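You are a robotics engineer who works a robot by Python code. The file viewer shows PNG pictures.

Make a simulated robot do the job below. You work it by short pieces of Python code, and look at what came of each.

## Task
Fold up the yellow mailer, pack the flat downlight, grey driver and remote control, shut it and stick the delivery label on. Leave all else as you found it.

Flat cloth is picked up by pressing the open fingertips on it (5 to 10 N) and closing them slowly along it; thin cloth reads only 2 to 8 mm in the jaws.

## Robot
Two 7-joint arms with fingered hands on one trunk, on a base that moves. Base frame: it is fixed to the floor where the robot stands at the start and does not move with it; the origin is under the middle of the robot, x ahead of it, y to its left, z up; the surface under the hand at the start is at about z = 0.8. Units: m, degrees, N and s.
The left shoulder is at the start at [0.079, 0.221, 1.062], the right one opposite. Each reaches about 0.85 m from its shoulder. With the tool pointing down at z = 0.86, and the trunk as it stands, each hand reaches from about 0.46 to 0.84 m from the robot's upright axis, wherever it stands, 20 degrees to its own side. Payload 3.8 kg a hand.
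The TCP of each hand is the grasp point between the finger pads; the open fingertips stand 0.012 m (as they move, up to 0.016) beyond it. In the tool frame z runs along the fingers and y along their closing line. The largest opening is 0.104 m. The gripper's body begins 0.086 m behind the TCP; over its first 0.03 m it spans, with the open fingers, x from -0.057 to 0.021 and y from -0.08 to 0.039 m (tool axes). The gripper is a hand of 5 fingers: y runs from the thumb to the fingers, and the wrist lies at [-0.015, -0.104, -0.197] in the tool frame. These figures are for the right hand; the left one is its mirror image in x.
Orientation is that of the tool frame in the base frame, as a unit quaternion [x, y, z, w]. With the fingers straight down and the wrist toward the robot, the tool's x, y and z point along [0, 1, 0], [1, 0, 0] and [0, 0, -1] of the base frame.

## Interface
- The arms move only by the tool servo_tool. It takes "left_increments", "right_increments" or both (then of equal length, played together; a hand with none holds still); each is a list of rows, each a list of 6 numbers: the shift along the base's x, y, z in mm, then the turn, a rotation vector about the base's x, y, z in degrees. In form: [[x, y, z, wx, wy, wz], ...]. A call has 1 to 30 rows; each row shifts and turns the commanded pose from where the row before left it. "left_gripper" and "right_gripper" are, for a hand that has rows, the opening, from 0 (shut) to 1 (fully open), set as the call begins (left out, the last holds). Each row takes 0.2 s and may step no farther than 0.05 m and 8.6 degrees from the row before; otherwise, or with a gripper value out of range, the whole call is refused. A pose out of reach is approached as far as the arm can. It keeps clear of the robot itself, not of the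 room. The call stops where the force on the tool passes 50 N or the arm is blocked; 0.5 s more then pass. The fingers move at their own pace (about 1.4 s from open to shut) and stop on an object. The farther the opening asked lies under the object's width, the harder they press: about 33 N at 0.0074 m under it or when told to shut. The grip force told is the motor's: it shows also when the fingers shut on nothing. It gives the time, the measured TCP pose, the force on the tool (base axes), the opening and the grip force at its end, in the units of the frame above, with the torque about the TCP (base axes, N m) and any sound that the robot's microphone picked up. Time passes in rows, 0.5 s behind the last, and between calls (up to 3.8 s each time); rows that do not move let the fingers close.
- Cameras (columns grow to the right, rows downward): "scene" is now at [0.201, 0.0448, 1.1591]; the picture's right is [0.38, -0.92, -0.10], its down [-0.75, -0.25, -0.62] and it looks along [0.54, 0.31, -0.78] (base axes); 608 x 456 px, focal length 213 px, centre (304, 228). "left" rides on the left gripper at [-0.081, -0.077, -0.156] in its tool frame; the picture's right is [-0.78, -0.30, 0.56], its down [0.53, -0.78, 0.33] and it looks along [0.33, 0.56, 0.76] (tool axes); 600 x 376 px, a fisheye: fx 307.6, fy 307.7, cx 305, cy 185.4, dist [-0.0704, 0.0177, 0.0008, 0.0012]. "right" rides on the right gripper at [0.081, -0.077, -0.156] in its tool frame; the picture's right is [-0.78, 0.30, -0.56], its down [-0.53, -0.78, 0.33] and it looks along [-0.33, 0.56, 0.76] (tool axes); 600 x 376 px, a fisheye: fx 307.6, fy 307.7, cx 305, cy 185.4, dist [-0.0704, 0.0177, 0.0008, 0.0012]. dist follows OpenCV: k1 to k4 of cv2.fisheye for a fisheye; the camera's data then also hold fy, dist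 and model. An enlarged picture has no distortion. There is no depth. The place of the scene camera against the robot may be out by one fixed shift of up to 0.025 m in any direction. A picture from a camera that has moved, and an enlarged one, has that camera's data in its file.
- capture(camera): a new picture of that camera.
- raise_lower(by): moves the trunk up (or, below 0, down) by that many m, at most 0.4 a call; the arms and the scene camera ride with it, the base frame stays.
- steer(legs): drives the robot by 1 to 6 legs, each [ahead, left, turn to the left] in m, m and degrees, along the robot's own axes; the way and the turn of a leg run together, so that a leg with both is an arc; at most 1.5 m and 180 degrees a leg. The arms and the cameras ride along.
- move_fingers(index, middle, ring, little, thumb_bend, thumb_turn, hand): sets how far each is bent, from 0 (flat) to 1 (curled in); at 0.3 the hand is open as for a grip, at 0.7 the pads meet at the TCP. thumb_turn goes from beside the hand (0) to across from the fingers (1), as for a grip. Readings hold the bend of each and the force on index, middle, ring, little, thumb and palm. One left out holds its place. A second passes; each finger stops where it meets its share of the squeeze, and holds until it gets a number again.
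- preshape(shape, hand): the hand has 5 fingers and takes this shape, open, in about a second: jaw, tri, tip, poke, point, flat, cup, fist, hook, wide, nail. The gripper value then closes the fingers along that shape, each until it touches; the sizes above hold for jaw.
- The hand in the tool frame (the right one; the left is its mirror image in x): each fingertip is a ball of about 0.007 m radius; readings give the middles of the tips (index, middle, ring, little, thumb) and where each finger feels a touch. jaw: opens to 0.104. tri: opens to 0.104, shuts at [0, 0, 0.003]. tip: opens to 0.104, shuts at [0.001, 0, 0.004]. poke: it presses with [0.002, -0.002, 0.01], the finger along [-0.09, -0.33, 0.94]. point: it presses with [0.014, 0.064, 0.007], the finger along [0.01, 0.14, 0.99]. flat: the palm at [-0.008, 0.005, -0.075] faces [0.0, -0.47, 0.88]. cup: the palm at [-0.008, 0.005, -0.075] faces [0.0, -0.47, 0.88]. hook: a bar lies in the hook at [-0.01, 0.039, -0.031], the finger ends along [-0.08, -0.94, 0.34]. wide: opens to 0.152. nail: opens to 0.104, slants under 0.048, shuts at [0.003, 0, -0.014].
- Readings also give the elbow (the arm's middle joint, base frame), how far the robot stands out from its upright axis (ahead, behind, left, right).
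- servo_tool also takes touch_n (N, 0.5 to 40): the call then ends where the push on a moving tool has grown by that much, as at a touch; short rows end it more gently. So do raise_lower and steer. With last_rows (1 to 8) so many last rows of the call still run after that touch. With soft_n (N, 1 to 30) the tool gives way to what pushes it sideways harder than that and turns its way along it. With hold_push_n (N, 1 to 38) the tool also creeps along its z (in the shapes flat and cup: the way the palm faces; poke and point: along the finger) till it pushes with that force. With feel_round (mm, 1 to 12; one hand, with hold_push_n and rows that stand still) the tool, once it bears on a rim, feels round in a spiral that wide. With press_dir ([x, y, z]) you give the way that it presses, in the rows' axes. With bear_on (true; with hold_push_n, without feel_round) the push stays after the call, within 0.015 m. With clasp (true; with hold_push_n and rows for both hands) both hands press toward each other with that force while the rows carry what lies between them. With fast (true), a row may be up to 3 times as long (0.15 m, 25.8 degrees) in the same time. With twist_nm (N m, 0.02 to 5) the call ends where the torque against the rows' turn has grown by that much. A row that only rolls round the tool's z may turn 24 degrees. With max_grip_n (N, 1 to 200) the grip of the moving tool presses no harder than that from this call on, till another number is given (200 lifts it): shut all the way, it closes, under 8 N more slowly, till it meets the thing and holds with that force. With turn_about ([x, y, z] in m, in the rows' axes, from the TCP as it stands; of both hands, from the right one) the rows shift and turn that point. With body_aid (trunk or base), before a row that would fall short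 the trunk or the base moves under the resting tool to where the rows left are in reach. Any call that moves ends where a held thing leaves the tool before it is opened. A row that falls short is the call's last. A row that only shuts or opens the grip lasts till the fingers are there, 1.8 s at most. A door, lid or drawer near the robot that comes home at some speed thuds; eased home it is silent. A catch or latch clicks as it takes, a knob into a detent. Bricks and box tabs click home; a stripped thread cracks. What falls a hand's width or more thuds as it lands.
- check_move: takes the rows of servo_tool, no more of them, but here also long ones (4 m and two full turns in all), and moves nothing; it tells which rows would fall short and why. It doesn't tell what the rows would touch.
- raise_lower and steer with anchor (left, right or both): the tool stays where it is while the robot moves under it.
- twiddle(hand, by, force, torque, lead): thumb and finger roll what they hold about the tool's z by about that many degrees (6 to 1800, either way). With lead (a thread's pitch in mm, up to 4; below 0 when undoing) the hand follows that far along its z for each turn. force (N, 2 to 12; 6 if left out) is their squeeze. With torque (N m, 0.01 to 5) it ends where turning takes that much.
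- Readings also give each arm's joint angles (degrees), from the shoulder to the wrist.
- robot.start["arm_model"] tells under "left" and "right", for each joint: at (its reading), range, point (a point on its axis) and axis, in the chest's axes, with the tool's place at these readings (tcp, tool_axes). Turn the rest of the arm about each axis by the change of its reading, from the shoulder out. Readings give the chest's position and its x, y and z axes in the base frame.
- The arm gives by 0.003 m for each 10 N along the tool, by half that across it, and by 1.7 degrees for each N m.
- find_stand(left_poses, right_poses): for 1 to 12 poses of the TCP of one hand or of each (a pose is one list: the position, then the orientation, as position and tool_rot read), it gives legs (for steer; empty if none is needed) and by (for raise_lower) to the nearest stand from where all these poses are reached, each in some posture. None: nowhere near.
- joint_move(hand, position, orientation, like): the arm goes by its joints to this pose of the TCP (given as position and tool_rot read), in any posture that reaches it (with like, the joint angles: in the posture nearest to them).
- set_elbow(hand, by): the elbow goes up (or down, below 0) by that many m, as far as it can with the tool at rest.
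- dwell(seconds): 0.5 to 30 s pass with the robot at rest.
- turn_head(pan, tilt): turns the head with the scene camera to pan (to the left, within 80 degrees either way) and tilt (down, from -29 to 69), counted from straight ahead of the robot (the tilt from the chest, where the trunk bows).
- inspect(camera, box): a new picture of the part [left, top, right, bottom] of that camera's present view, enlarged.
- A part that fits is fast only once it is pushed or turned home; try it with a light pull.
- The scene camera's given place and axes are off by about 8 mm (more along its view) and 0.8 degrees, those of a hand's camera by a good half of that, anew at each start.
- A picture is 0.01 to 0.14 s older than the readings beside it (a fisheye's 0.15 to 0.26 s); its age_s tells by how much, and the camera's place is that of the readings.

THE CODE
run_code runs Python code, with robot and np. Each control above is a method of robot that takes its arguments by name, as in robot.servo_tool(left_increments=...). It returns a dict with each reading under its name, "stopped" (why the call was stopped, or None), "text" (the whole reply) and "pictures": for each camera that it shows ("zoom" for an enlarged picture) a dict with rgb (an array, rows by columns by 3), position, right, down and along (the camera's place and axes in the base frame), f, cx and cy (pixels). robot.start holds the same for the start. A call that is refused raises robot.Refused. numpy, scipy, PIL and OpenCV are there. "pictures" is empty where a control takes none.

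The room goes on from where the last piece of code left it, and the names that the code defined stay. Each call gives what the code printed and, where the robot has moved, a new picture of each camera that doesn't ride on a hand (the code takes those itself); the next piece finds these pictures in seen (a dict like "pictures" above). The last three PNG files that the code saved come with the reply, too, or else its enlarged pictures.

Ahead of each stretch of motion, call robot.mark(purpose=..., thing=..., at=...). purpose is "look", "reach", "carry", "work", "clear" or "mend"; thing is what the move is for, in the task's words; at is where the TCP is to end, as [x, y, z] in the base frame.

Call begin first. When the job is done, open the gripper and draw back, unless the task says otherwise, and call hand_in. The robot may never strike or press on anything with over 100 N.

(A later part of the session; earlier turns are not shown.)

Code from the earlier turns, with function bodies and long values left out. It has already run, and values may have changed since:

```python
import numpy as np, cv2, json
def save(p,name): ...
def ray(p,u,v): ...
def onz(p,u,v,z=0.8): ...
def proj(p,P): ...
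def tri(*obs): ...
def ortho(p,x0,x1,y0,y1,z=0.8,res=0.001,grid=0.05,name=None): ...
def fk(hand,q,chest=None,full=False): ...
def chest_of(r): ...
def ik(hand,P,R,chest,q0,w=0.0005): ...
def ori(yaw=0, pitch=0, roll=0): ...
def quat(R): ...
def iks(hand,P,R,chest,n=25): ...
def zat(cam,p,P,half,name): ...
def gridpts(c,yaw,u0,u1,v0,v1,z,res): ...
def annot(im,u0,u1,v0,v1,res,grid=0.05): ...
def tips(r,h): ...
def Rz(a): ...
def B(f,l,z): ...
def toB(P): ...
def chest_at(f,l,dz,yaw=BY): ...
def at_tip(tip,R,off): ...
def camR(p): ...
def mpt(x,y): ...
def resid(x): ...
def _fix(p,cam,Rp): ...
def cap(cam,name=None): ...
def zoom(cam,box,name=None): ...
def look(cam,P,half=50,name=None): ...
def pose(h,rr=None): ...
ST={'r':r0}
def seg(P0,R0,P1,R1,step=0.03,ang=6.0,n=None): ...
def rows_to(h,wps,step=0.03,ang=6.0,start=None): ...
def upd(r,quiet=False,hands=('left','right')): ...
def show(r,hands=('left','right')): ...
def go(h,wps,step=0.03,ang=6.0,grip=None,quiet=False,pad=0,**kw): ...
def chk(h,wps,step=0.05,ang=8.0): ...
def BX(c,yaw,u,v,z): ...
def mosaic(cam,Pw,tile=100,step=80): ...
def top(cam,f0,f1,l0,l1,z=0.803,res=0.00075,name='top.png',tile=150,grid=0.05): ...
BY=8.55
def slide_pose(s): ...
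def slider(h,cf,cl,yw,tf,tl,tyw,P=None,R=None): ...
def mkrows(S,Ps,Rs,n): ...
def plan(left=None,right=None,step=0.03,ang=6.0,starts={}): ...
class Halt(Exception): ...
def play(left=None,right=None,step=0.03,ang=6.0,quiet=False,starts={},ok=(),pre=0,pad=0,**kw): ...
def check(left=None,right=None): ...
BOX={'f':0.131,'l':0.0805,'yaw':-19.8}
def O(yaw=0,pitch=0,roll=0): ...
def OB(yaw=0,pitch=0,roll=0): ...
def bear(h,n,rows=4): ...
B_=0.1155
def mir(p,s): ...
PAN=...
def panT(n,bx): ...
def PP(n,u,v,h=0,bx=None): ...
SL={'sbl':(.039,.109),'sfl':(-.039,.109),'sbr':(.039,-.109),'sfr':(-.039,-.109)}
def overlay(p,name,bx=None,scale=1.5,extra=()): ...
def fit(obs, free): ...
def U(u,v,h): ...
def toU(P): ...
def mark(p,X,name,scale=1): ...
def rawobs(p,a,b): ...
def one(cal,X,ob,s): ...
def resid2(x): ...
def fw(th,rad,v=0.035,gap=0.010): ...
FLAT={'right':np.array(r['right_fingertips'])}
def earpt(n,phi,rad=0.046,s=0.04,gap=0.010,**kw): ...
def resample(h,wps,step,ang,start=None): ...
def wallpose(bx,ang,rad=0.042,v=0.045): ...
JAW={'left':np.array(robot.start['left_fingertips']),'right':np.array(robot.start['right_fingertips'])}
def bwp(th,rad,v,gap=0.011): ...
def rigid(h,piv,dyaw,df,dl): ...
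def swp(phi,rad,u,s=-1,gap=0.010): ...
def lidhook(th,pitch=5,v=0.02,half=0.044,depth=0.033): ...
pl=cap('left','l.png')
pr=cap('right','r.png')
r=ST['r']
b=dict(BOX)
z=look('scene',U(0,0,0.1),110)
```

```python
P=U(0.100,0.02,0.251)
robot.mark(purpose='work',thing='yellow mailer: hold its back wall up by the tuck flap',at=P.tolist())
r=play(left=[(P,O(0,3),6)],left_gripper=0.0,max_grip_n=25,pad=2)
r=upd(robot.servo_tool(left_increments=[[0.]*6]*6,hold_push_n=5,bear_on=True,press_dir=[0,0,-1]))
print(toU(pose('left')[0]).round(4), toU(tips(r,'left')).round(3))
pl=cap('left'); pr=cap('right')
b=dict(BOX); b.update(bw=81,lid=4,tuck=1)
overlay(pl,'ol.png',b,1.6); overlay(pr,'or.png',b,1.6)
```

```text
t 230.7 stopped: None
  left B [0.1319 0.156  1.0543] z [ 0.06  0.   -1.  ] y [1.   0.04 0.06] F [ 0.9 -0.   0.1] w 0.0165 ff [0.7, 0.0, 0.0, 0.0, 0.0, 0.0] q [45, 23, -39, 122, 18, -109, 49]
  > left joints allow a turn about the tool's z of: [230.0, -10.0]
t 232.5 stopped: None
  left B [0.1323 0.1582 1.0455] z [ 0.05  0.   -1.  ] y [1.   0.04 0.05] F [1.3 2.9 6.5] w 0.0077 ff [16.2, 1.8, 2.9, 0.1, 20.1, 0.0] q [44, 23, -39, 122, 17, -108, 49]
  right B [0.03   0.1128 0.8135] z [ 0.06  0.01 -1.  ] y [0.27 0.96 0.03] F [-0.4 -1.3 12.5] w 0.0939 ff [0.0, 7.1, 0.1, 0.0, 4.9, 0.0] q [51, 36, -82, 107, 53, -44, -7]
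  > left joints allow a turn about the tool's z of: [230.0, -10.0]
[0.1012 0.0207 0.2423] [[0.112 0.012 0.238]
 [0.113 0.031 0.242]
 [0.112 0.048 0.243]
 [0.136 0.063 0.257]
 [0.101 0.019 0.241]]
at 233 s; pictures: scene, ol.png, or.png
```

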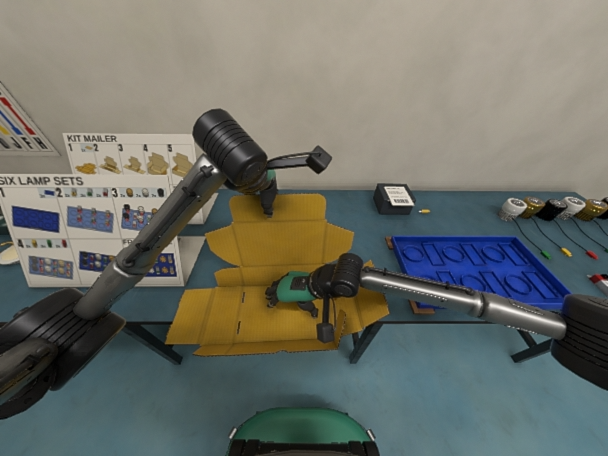

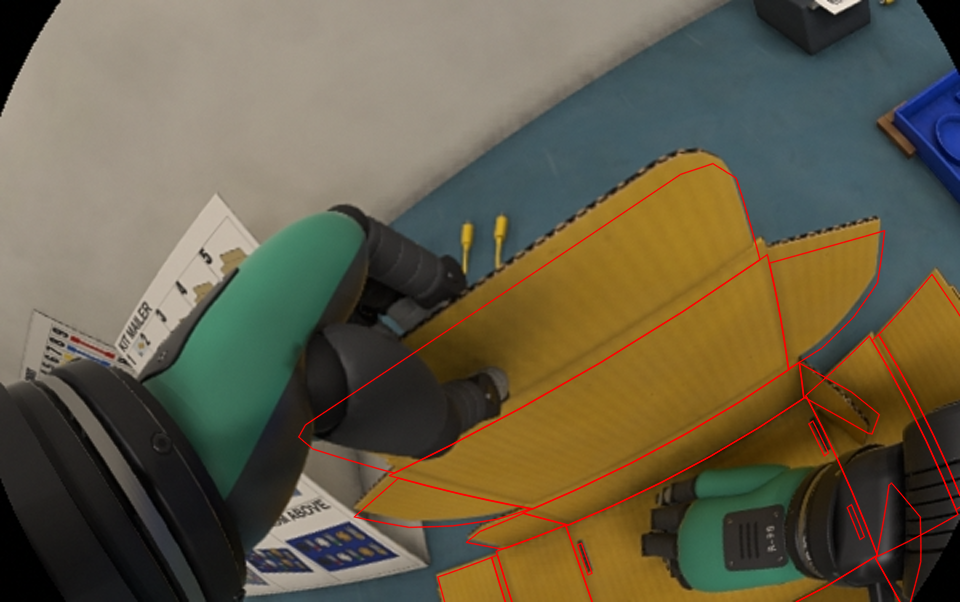

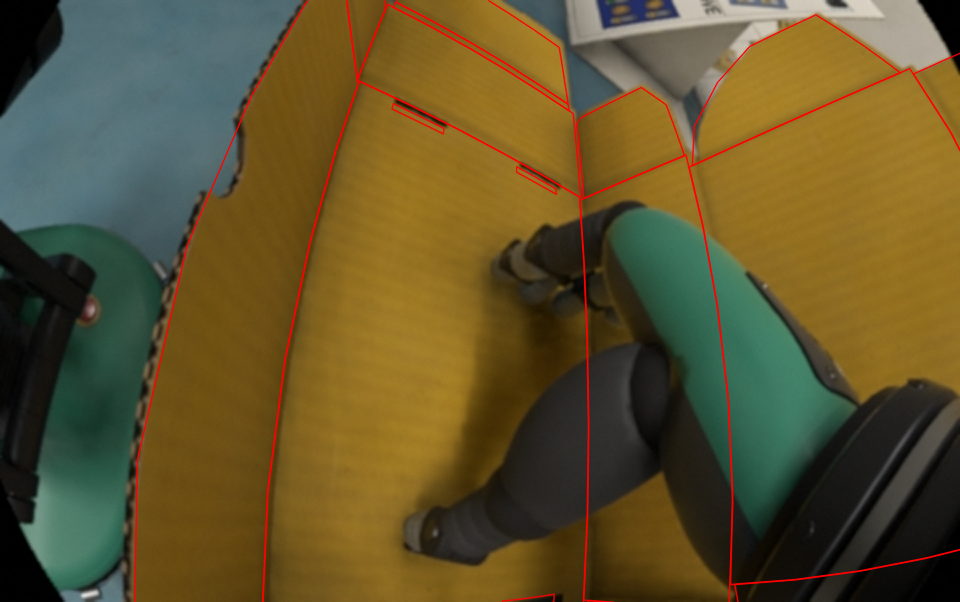

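```python
def flap(sw,beta,d=0.058,u=-0.02,s=-1,gap=0.010):
    a=np.radians(sw); al=np.radians(sw+beta)
    w=B_+0.0765*np.cos(a)+d*np.cos(al)+gap*np.sin(al); h=0.0765*np.sin(a)+d*np.sin(al)-gap*np.cos(al)
    return U(u,s*w,h)
JI=JAW['right'][0]
def wi(tip,R,n=None,off=JI):
    return (at_tip(tip,R,off),R) if n is None else (at_tip(tip,R,off),R,n)
Wa=[(U(-0.01,-0.03,0.09),O(66)),(U(-0.04,-0.10,0.148),O(45,5)),wi(U(-0.015,-0.215,0.152),O(22,12)),wi(U(-0.015,-0.238,0.125),O(13,15)),wi(U(-0.015,-0.230,0.096),O(10,16))]
Wb=[wi(flap(55,22,u=-0.017),O(10,18),2),wi(flap(70,22,u=-0.02),O(10,20),2),wi(flap(85,22,u=-0.022),O(10,22),2)]
Wc=[wi(flap(90,35,u=-0.025),O(10,25),2),wi(flap(90,50,u=-0.028),O(10,27),2),wi(flap(90,62,u=-0.028),O(10,28),2)]
check(right=Wa+Wb+Wc)
q=np.array(ST['r']['right_joint angles']); ch=chest_of(ST['r'])
for w in Wa+Wb+Wc:
    q,e1,e2=ik('right',w[0],w[1],ch,q); P_,R_,pts=fk('right',q,ch,True)
    print(toU(w[0]+w[1]@JI).round(3),'thumb',toU(w[0]+w[1]@JAW['right'][4]).round(3),q.round(0),round(e1,4),'wrist',toB(pts[5]).round(2))
```

```text
right hand would fall short: row 6, 7, 8 (row 6: joint 4 at its end (1 is at the shoulder); short by 0.028 m and 5.0 degrees; another posture of the arm reaches the last pose; with body_aid the robot looks for a place from which the rows are in reach)
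[0.009 0.026 0.087] thumb [-0.034 -0.084  0.088] [ 56.  40. -77. 117.  57. -55.   5.] 0.0 wrist [-0.    0.    1.09]
[-0.003 -0.054  0.151] thumb [-0.081 -0.142  0.141] [ 50.  59. -68. 140.  43. -58.  32.] 0.0 wrist [-0.08 -0.07  1.14]
[-0.015 -0.215  0.152] thumb [-0.12  -0.264  0.128] [ 39.  96. -68. 144.  28. -26.  55.] 0.0233 wrist [-0.12 -0.21  1.11]
[-0.015 -0.238  0.125] thumb [-0.125 -0.27   0.095] [ 26.  95. -68. 144. -12. -33.  90.] 0.0223 wrist [-0.15 -0.2   1.06]
[-0.015 -0.23   0.096] thumb [-0.126 -0.256  0.064] [ 14.  87. -63. 144. -20. -46.  92.] 0.0108 wrist [-0.17 -0.17  1.04]
[-0.017 -0.182  0.117] thumb [-0.127 -0.208  0.081] [  9.  74. -59. 144. -22. -54.  83.] 0.0276 wrist [-0.17 -0.12  1.03]
[-0.02 -0.15  0.13] thumb [-0.128 -0.175  0.09 ] [  7.  62. -60. 144. -28. -63.  76.] 0.032 wrist [-0.18 -0.08  1.03]
[-0.022 -0.115  0.135] thumb [-0.129 -0.14   0.091] [  6.  52. -63. 144. -33. -70.  70.] 0.0224 wrist [-0.2  -0.04  1.04]
[-0.025 -0.09   0.13 ] thumb [-0.129 -0.115  0.08 ] [  2.  48. -64. 144. -38. -69.  68.] 0.0066 wrist [-0.21 -0.02  1.04]
[-0.028 -0.077  0.121] thumb [-0.131 -0.102  0.068] [  1.  47. -66. 143. -42. -68.  70.] 0.0 wrist [-0.22 -0.02  1.03]
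[-0.028 -0.069  0.113] thumb [-0.13  -0.093  0.058] [  1.  45. -67. 140. -45. -67.  71.] 0.0 wrist [-0.22 -0.01  1.02]
at 235 s; pictures: scene
```

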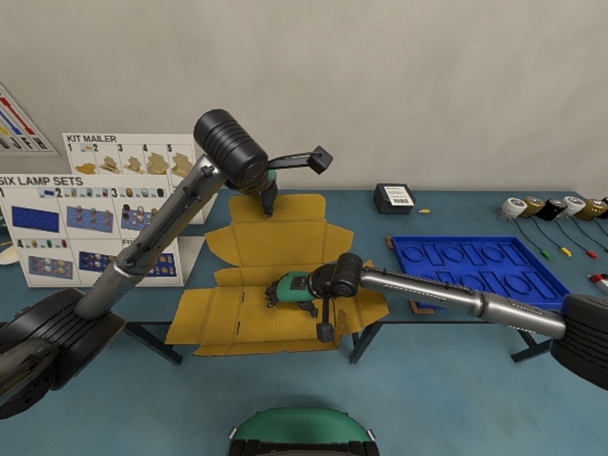

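```python
print([l for l in ST['r']['text'].split('\n') if l.startswith(('trunk','robot x','stands','chest'))])
def simik(hand,W,dz=0,df=0,dl=0,q0=None,verbose=False,dyaw=0):
    cp,cR=chest_of(ST['r']); cp=cp+Rz(BY)@np.array([df,dl,dz]); cR=Rz(dyaw)@cR
    q=np.array(ST['r'][hand+'_joint angles'] if q0 is None else q0,float); out=[]
    for w in W:
        q,e1,e2=ik(hand,w[0],w[1],(cp,cR),q); out.append(np.r_[q,e1*1000,e2])
    out=np.array(out)
    if verbose: print(out.round(0).astype(int))
    return out
We=[wi(U(0.0,-0.06,0.06),O(50,5)),(U(0,-0.11,0.05),O(90,0)),(U(0,-0.11,0.02),O(90,0))]
for dz,df in ((0.05,0),(0.08,0),(0,-0.06),(0,-0.10),(0.03,-0.06)):
    o=simik('right',[pose('right')]+Wa+Wb+Wc+We,dz,df); ol=simik('left',[pose('left'),(U(0.065,0.02,0.243),O(0,3))],dz,df)
    print(dz,df,'R min',o.min(0).round(0),'max',o.max(0).round(0)); print('    L',ol.round(0).tolist())
```

```text
['trunk travel left (down, up): [-0.308, 0.148]', 'robot x, y, heading: [-0.0845, 0.038, 7.0]', 'stands out: [0.522, 0.37, 0.384, 0.435]', 'chest position: [-0.0964, 0.0337, 1.2362]', 'chest axes: [[0.9904, 0.1256, -0.0581], [-0.1259, 0.992, 0.0], [0.0577, 0.0073, 0.9983]]']
0.05 0 R min [ 16.  34. -99.  95. -48. -71. -54.   0.   0.] max [ 59.  91. -69. 144.  89. -33.  94.   5.   1.]
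    L [[38.0, 26.0, -42.0, 121.0, 14.0, -101.0, 51.0, 0.0, 0.0], [35.0, 27.0, -43.0, 128.0, 12.0, -105.0, 53.0, 0.0, 0.0]]
0.08 0 R min [  16.   23. -147.   90.  -50.  -69.  -12.    0.    0.] max [ 99.  88. -70. 141.  52.  15.  97.   0.   0.]
    L [[35.0, 27.0, -43.0, 120.0, 12.0, -97.0, 52.0, 0.0, 0.0], [32.0, 28.0, -45.0, 127.0, 10.0, -100.0, 54.0, 0.0, 0.0]]
0 -0.06 R min [ 33.  31. -85.  88. -31. -73. -57.   0.   0.] max [ 60.  88. -67. 143.  92. -37.  83.   0.   0.]
    L [[49.0, 20.0, -39.0, 109.0, 18.0, -101.0, 45.0, 0.0, 0.0], [46.0, 22.0, -39.0, 117.0, 18.0, -106.0, 48.0, 0.0, 0.0]]
0 -0.1 R min [ 30.  26. -77.  77. -26. -68. -63.   0.   0.] max [ 61.  81. -63. 137.  88. -39.  77.   0.   0.]
    L [[53.0, 18.0, -39.0, 99.0, 18.0, -97.0, 42.0, 0.0, 0.0], [50.0, 20.0, -39.0, 108.0, 18.0, -101.0, 45.0, 0.0, 0.0]]
0.03 -0.06 R min [ 26.  29. -89.  84. -35. -69. -61.   0.   0.] max [ 58.  85. -68. 139.  92. -34.  84.   0.   0.]
    L [[46.0, 21.0, -40.0, 108.0, 16.0, -98.0, 46.0, 0.0, 0.0], [43.0, 23.0, -40.0, 116.0, 16.0, -102.0, 48.0, 0.0, 0.0]]
at 235 s; pictures: none, as the robot has not moved
```

```python
robot.mark(purpose='reach',thing='yellow mailer: step back to reach behind its right side flap',at=Wa[-1][0].tolist())
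r=upd(robot.steer(legs=[[-0.09,0,0]],anchor='both'))
print([l for l in r['text'].split('\n') if l.startswith(('trunk','robot x','stands','chest'))])
print(toU(pose('left')[0]).round(4), toU(pose('right')[0]).round(4))
check(right=Wa+Wb+Wc)
pl=cap('left'); pr=cap('right')
b=dict(BOX); b.update(bw=81,lid=2,tuck=1)
overlay(pl,'ol.png',b,1.6); overlay(pr,'or.png',b,1.6)
```

```text
t 238.3 stopped: None
  left B [0.1346 0.1575 1.0455] z [ 0.05  0.01 -1.  ] y [1.   0.04 0.05] F [ 0.6 -0.2  5.2] w 0.0076 ff [13.9, 2.1, 2.0, 1.2, 18.5, 0.0] q [52, 18, -38, 102, 18, -98, 43]
  right B [0.0313 0.1121 0.8122] z [ 0.06  0.01 -1.  ] y [0.27 0.96 0.02] F [-2.6 -0.1 11.3] w 0.0935 ff [0.0, 5.8, 0.0, 0.0, 5.6, 0.1] q [56, 28, -79, 87, 70, -44, -24]
['trunk travel left (down, up): [-0.308, 0.148]', 'robot x, y, heading: [-0.1722, 0.0248, 7.6]', 'stands out: [0.611, 0.332, 0.366, 0.405]', 'chest position: [-0.1842, 0.0225, 1.2386]', 'chest axes: [[0.9903, 0.1262, -0.0578], [-0.1264, 0.992, 0.0002], [0.0574, 0.0071, 0.9983]]']
[0.1034 0.02   0.2423] [-0.0016 -0.0213  0.009 ]
every row is in reach
at 239 s; pictures: scene, ol.png, or.png
```

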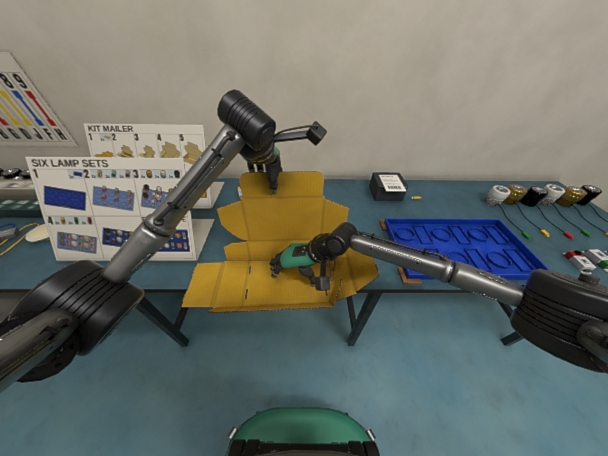

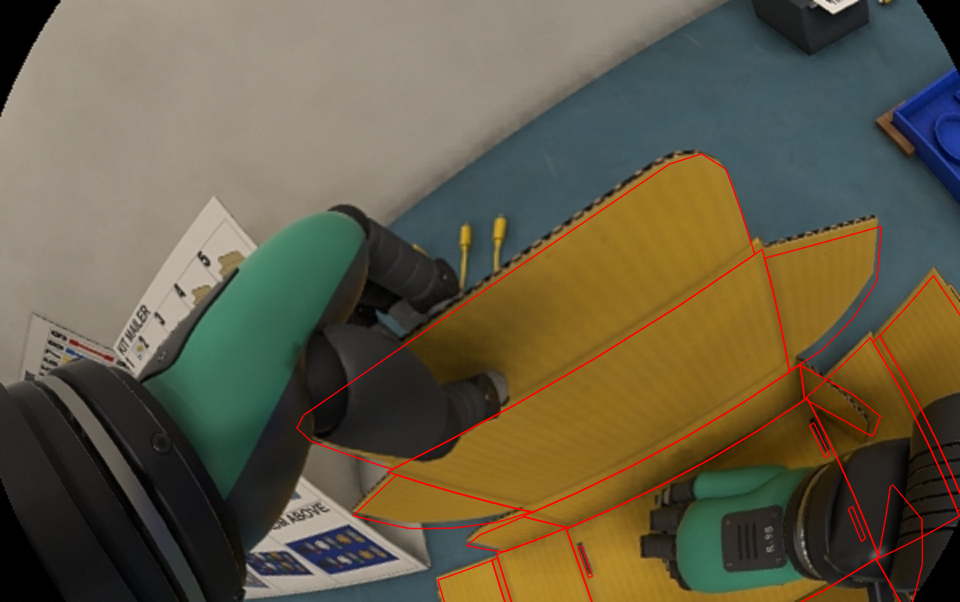

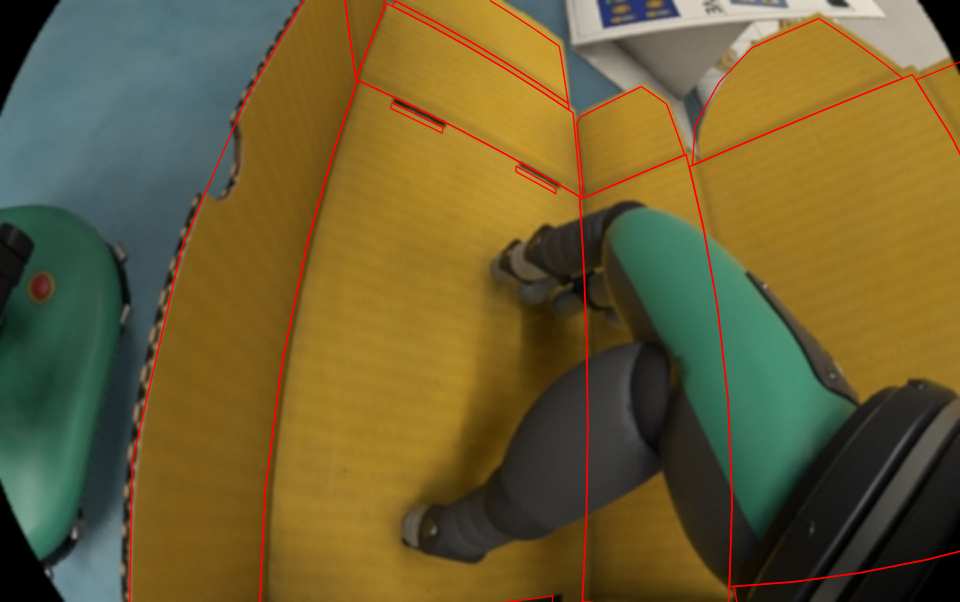

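```python
robot.mark(purpose='reach',thing='yellow mailer: right side flap, from behind',at=Wa[-1][0].tolist())
r=play(right=Wa,step=0.035,ang=7,ok=('held thing',))
show(r,('left',))
print(toU(tips(r,'right')).round(3))
pl=cap('left'); pr=cap('right')
b=dict(BOX); b.update(bw=81,lid=2,tuck=1); BOX.update(b)
overlay(pl,'ol.png',b,1.6); overlay(pr,'or.png',b,1.6)
z=look('scene',U(0,-0.03,0.08),85); overlay(z,'os.png',b,1.6)
```

```text
t 242.5 stopped: None
  right B [-0.0286 -0.1158  0.8785] z [ 0.26  0.06 -0.96] y [0.94 0.21 0.27] F [ 0.4 -0.4 -0.2] w 0.0979 ff [0.2, 0.0, 0.0, 0.0, 0.0, 0.1] q [30, 77, -66, 133, 0, -44, 77]
  > right joints allow a turn about the tool's z of: [110.0, -30.0]
t 242.5 stopped: None
  left B [0.1365 0.1592 1.0449] z [ 0.05  0.   -1.  ] y [1.   0.04 0.05] F [0.7 0.4 3.5] w 0.0072 ff [14.5, 1.8, 1.9, 0.1, 17.8, 0.1] q [52, 18, -38, 101, 18, -98, 43]
  > right joints allow a turn about the tool's z of: [110.0, -30.0]
[[-0.015 -0.23   0.088]
 [-0.011 -0.248  0.087]
 [-0.01  -0.264  0.09 ]
 [-0.015 -0.281  0.108]
 [-0.127 -0.257  0.058]]
at 244 s; pictures: scene, ol.png, or.png, os.png
```

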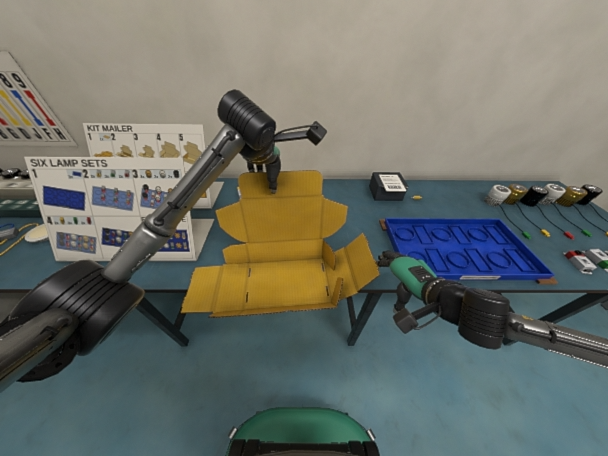

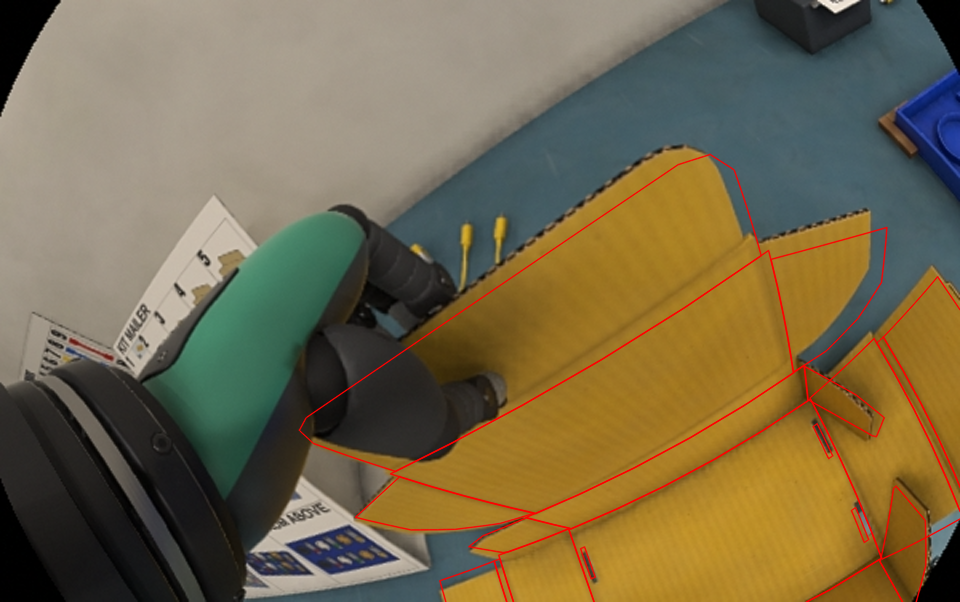

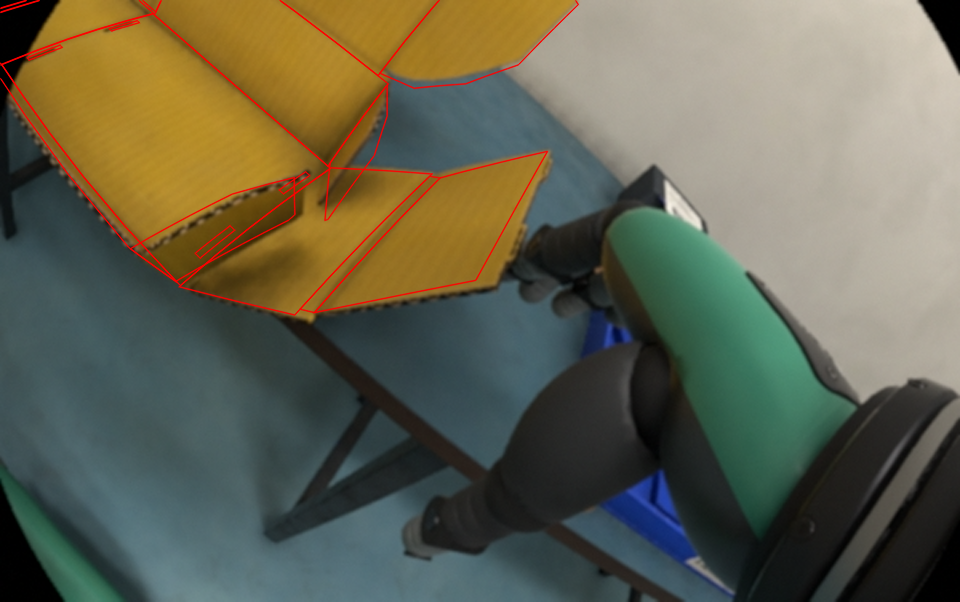

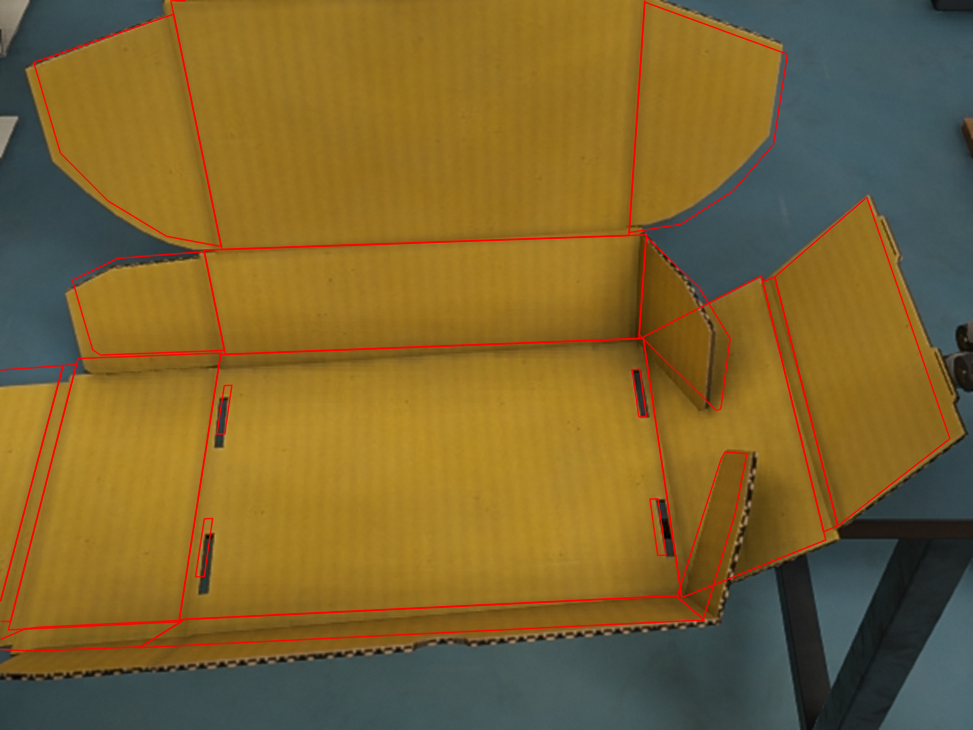

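```python
s=1.6
obs=[(z,'base',0.039,0.109,220/s,422/s),(z,'base',-0.039,0.109,206/s,563/s),(z,'base',0.039,-0.109,641/s,394/s),(z,'base',-0.039,-0.109,666/s,527/s),
(z,'iwR',0.068,-0.27,870/s,196/s),(z,'iwR',-0.068,-0.27,966/s,434/s),(z,'swR',-0.0755,-0.192,838/s,540/s),(z,'feR',-0.131,-0.1825,755/s,453/s),(z,'fw',-0.149,-0.113,720/s,623/s),
(z,'beR',0.131,-0.1825,714/s,332/s),(z,'dfR',0.263,-0.17,783/s,46/s),(z,'dfL',0.263,0.17,27/s,70/s),(z,'bw',0.148,-0.113,644/s,233/s),
(pl,'base',0.039,-0.109,822/s,436/s),(pl,'base',-0.039,-0.109,865/s,521/s),(pl,'base',0.039,0.109,588/s,567/s),(pl,'dfR',0.263,-0.17,869/s,210/s),(pl,'iwR',0.068,-0.27,934/s,267/s),(pr,'iwR',0.068,-0.27,549/s,152/s),(pr,'iwR',-0.068,-0.27,497/s,288/s)]
fit(obs,['f','l','yaw','tu','tv','dz','swR','iwR','feR','beR','fw','bw','lid','dfR'])
overlay(pl,'ol.png',BOX,1.6); overlay(pr,'or.png',BOX,1.6); overlay(z,'os.png',BOX,1.6)
```

```text
{'f': 0.0279, 'l': 0.1307, 'yaw': 4.3, 'tu': 0.3, 'tv': 0.3, 'dz': 0.0004, 'swR': 39.4, 'iwR': 22.1, 'feR': 68.7, 'beR': 69.4, 'fw': 55.3, 'bw': 77.9, 'lid': 5.9, 'dfR': 3.4} res mm [1.9 1.7 0.9 0.8 1.1 1.6 2.6 0.1 0.2 0.7 2.2 0.8 1.6 3.1 1.7 3.1 1.6 1.7 1.8 2. ]
at 244 s; pictures: ol.png, or.png, os.png
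```

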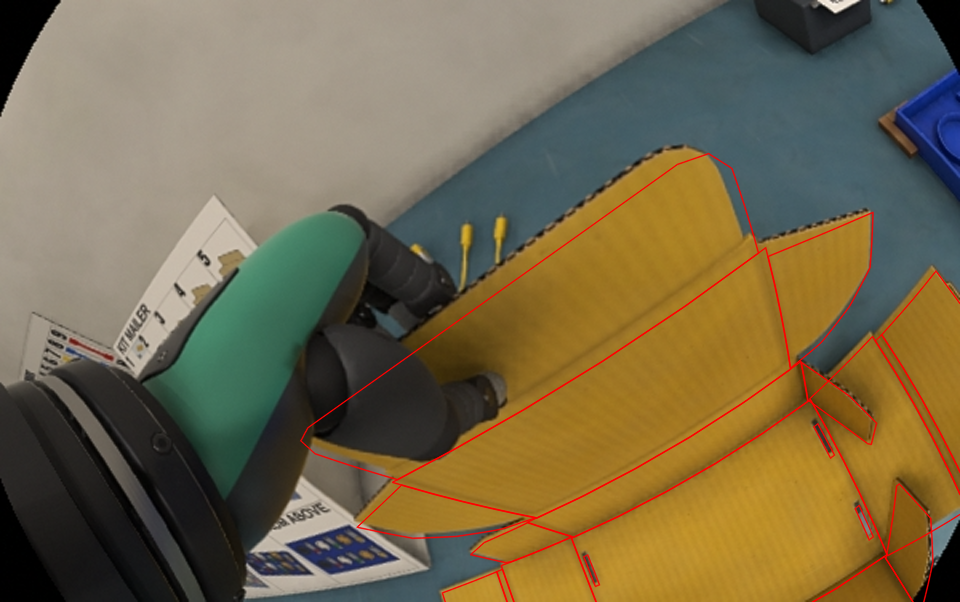

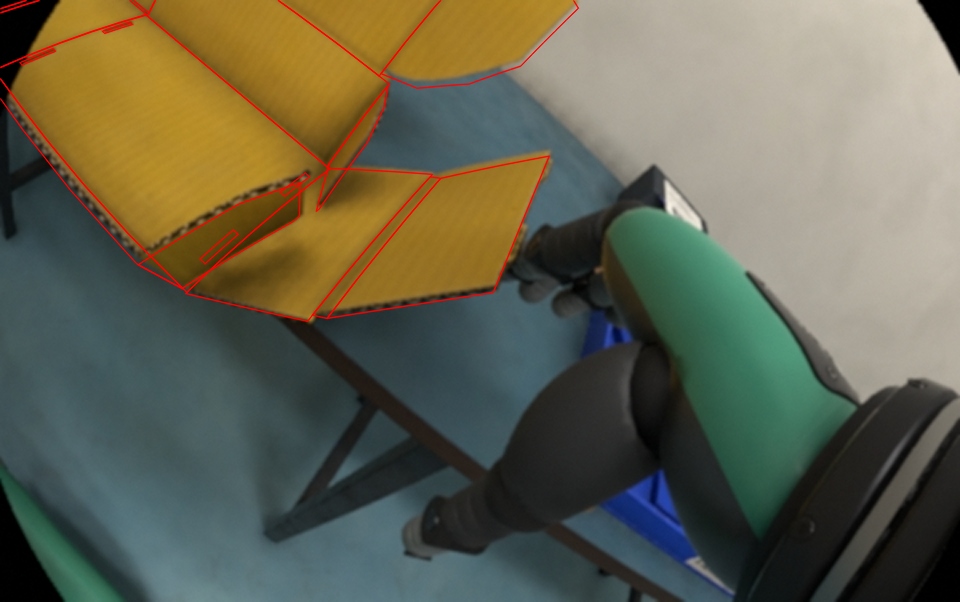

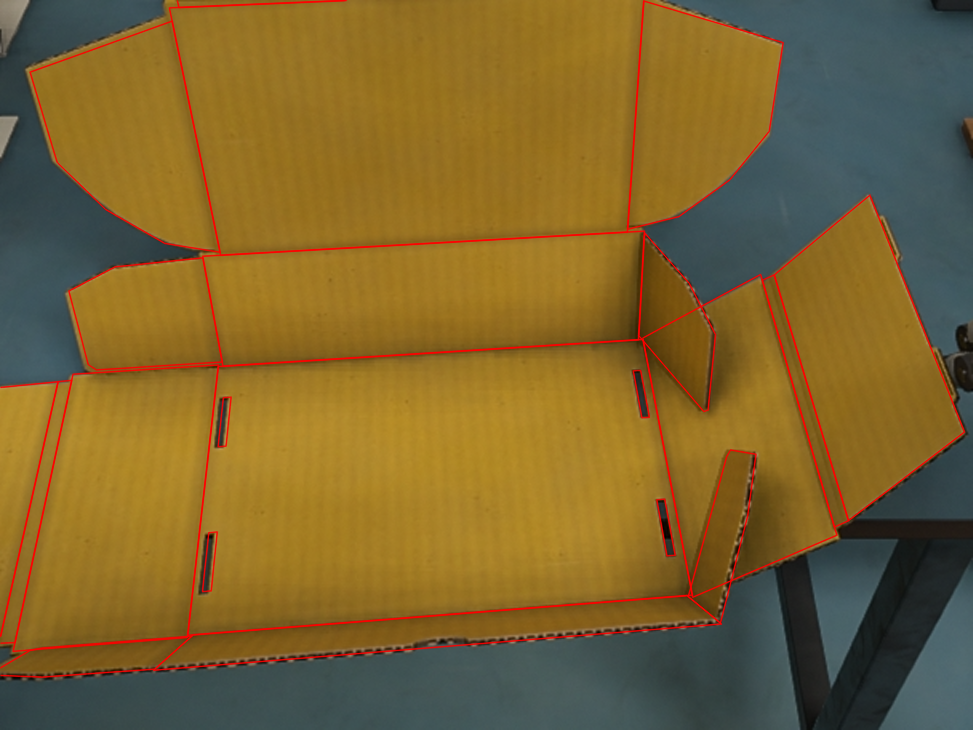

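```python
robot.mark(purpose='work',thing='yellow mailer: raise the right side wall against the ears',at=at_tip(flap(90,35),O(10,25),JI).tolist())
r=upd(robot.servo_tool(left_increments=[[0.]*6]*2,hold_push_n=6,bear_on=True,press_dir=[0,0,-1]),hands=('left',))
Wb=[wi(flap(52,20,u=-0.015,d=0.055),O(10,18),2),wi(flap(68,22,u=-0.015),O(10,20),2),wi(flap(84,22,u=-0.018),O(10,22),2),wi(flap(90,33,u=-0.02),O(10,24),2)]
r=play(right=Wb); show(r,('left',))
print(toU(tips(r,'right')).round(3))
pl=cap('left'); pr=cap('right')
b=dict(BOX); b.update(swR=90,stR=10,iwR=23,feR=88,beR=88)
overlay(pl,'ol.png',b,1.6); overlay(pr,'or.png',b,1.6)
z=look('scene',U(0,-0.03,0.08),85); overlay(z,'os.png',b,1.6)
```

```text
t 245.0 stopped: None
  left B [0.1362 0.1591 1.0448] z [ 0.05  0.   -1.  ] y [1.   0.04 0.05] F [0.9 2.2 7. ] w 0.0073 ff [15.2, 1.6, 1.9, 0.9, 18.5, 0.0] q [52, 18, -38, 102, 18, -98, 43]
  > left joints allow a turn about the tool's z of: [140.0, -120.0]
t 247.4 stopped: None
  right B [-0.0361  0.0156  0.9125] z [ 0.4   0.1  -0.91] y [0.89 0.22 0.41] F [-0.4 -1.1  0.2] w 0.0952 ff [0.8, 0.0, 0.0, 0.0, 0.1, 0.1] q [31, 54, -71, 136, -15, -65, 73]
  > right joints allow a turn about the tool's z of: [100.0, -310.0]
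t 247.4 stopped: None
  left B [0.1362 0.1591 1.0447] z [ 0.05  0.   -1.  ] y [1.   0.04 0.05] F [1.3 2.2 6.3] w 0.0068 ff [15.0, 1.5, 1.9, 0.9, 18.5, 0.0] q [52, 18, -38, 102, 18, -98, 43]
  > right joints allow a turn about the tool's z of: [100.0, -310.0]
[[-0.02  -0.096  0.131]
 [-0.016 -0.112  0.13 ]
 [-0.015 -0.128  0.133]
 [-0.023 -0.145  0.149]
 [-0.126 -0.119  0.084]]
at 249 s; pictures: scene, ol.png, or.png, os.png
```

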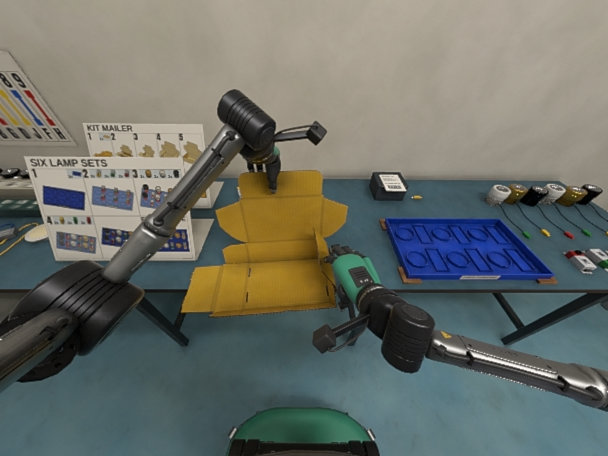

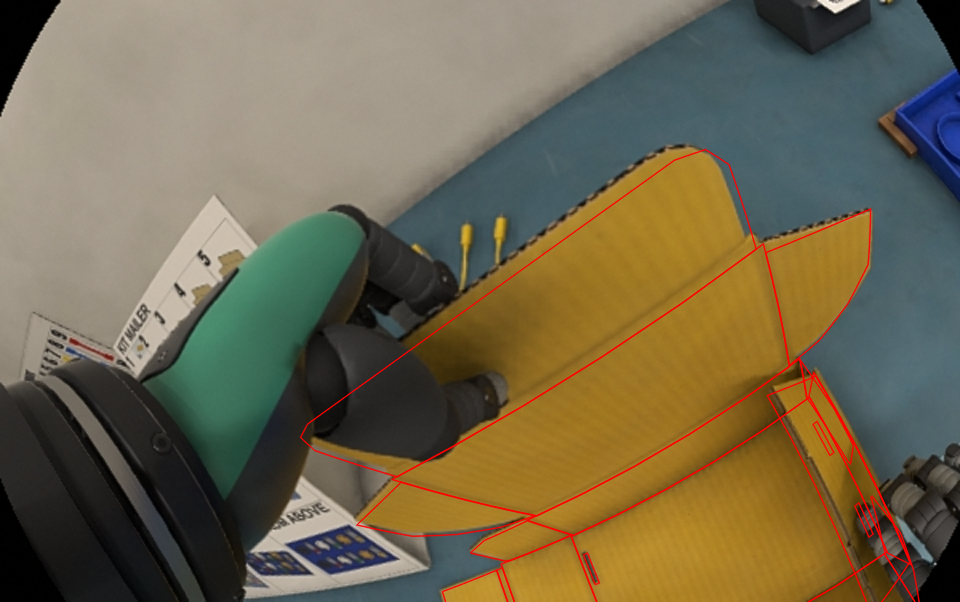

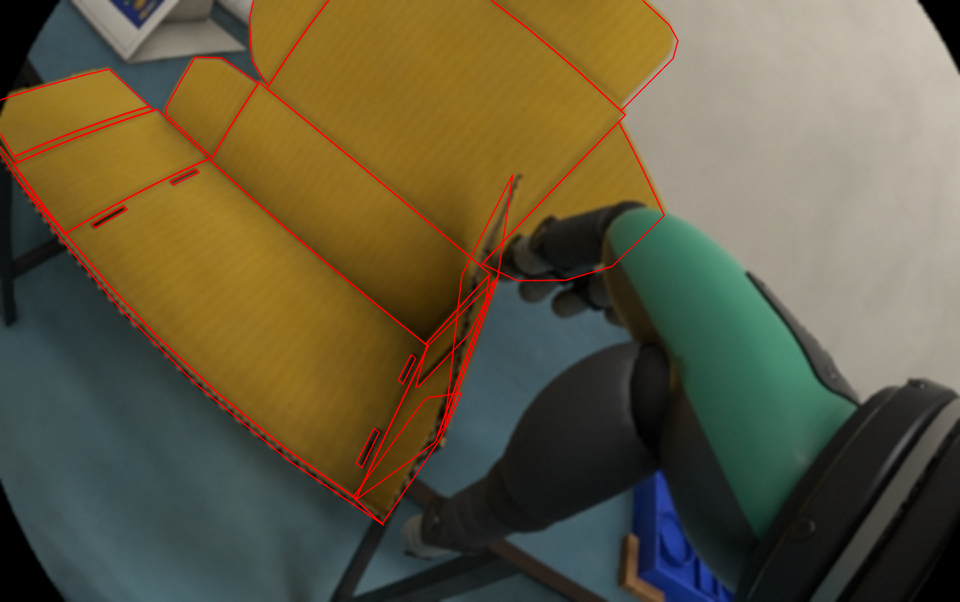

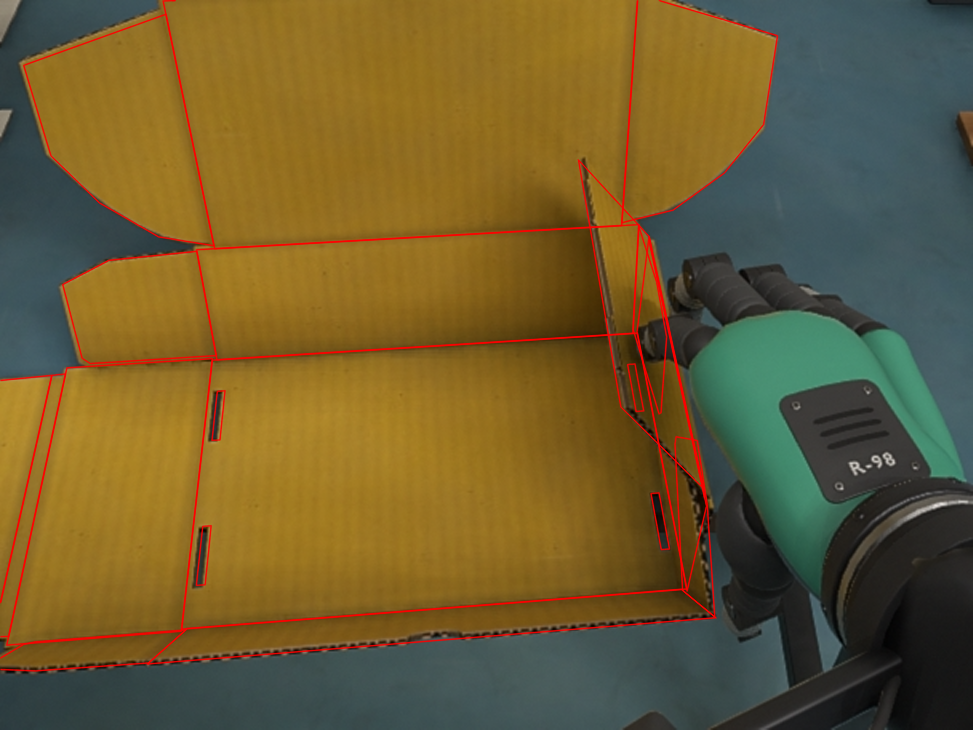

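```python
BOX.update(b)
tl=toU(tips(ST['r'],'left')); card=(tl[1,0]+tl[4,0])/2; print('card u',card)
PL,RL=pose('left'); PL2=PL+Rz(BY+BOX['yaw'])@np.array([0.069-card,0,0.0022])
Wc=[wi(flap(90,48,u=-0.028),O(10,27),3),wi(flap(90,62,u=-0.029),O(10,28),3)]
robot.mark(purpose='work',thing='yellow mailer: roll the right flap over the ears',at=Wc[-1][0].tolist())
r=play(left=[(PL,RL,1),(PL2,RL,5)],right=Wc)
print(toU(tips(r,'right')).round(3))
pl=cap('left'); pr=cap('right')
b=dict(BOX); b.update(swR=91,stR=31,iwR=31,feR=92,beR=90,bw=85,lid=7)
overlay(pl,'ol.png',b,1.6); overlay(pr,'or.png',b,1.6)
z=look('scene',U(0,-0.03,0.08),85); overlay(z,'os.png',b,1.6)
```

```text
card u 0.11398221515563245
t 251.0 stopped: None
  left B [0.0913 0.1552 1.0464] z [ 0.06  0.01 -1.  ] y [1.   0.04 0.06] F [-0.   1.8  6. ] w 0.0062 ff [16.9, 1.6, 2.5, 0.1, 19.5, 0.1] q [48, 20, -39, 112, 17, -103, 46]
  right B [-0.0446  0.042   0.8911] z [ 0.46  0.12 -0.88] y [0.85 0.22 0.47] F [-0.5 -2.5  1.5] w 0.0952 ff [3.0, 0.1, 0.0, 0.0, 0.0, 0.0] q [28, 48, -75, 132, -28, -65, 78]
  > left joints allow a turn about the tool's z of: [210.0, -20.0]
  > right joints allow a turn about the tool's z of: [100.0, -90.0]
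[[-0.033 -0.07   0.108]
 [-0.024 -0.085  0.113]
 [-0.023 -0.101  0.115]
 [-0.032 -0.119  0.131]
 [-0.13  -0.092  0.058]]
at 253 s; pictures: scene, ol.png, or.png, os.png
```

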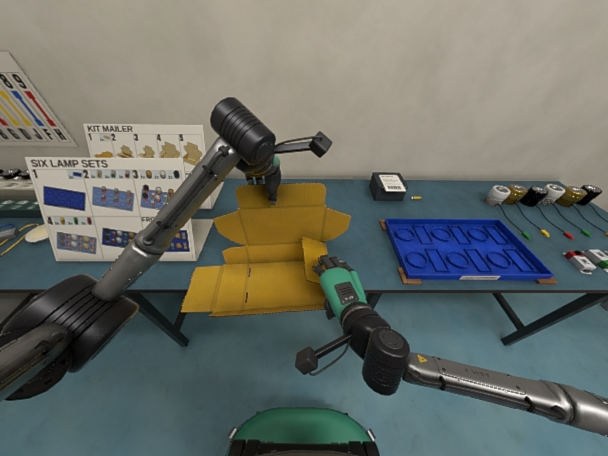

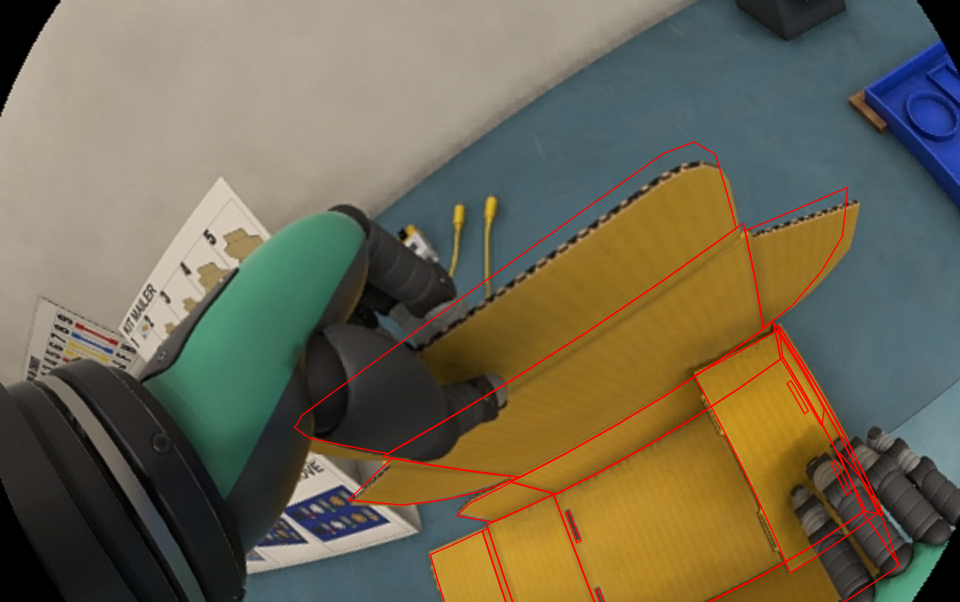

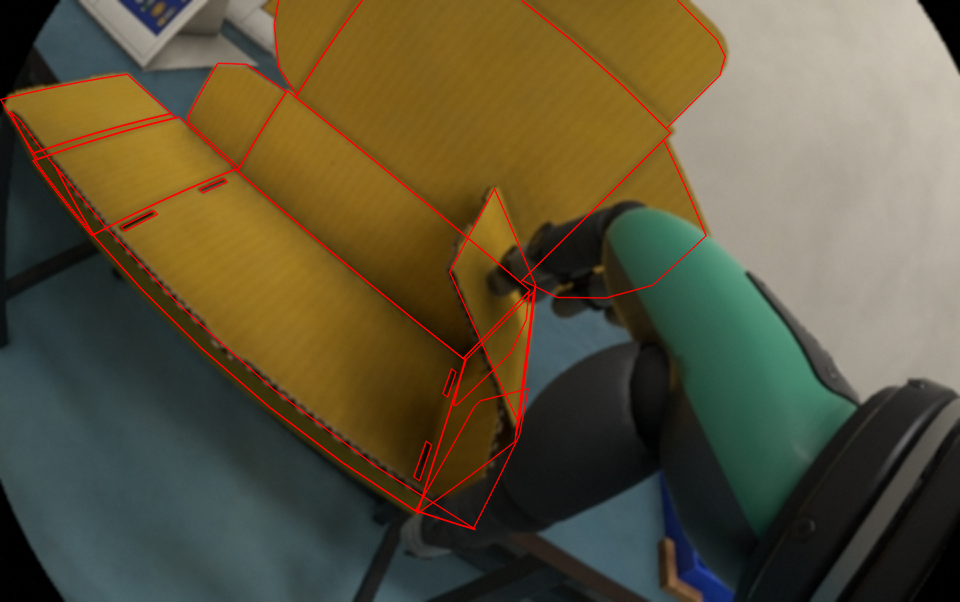

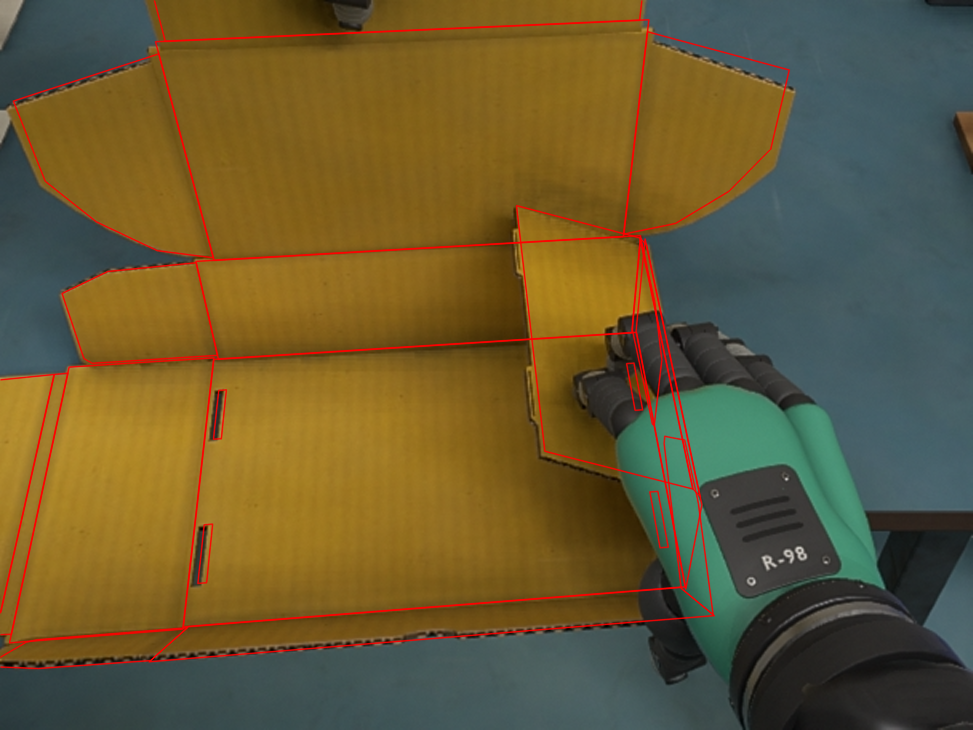

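```python
BOX.update(b)
print(toU(pr['position']).round(3), toU(z['position']).round(3))
zr=look('right',U(-0.09,-0.06,0.06),90); overlay(zr,'or.png',BOX,1.3)
zs=look('scene',U(-0.06,-0.06,0.06),45); overlay(zs,'os.png',BOX,1.3)
zl=look('left',U(0.05,-0.11,0.075),50); save(zl,'zl.png')
```

```text
[-0.229 -0.031  0.192] [-0.329 -0.013  0.542]
at 257 s; pictures: or.png, os.png, zl.png
```

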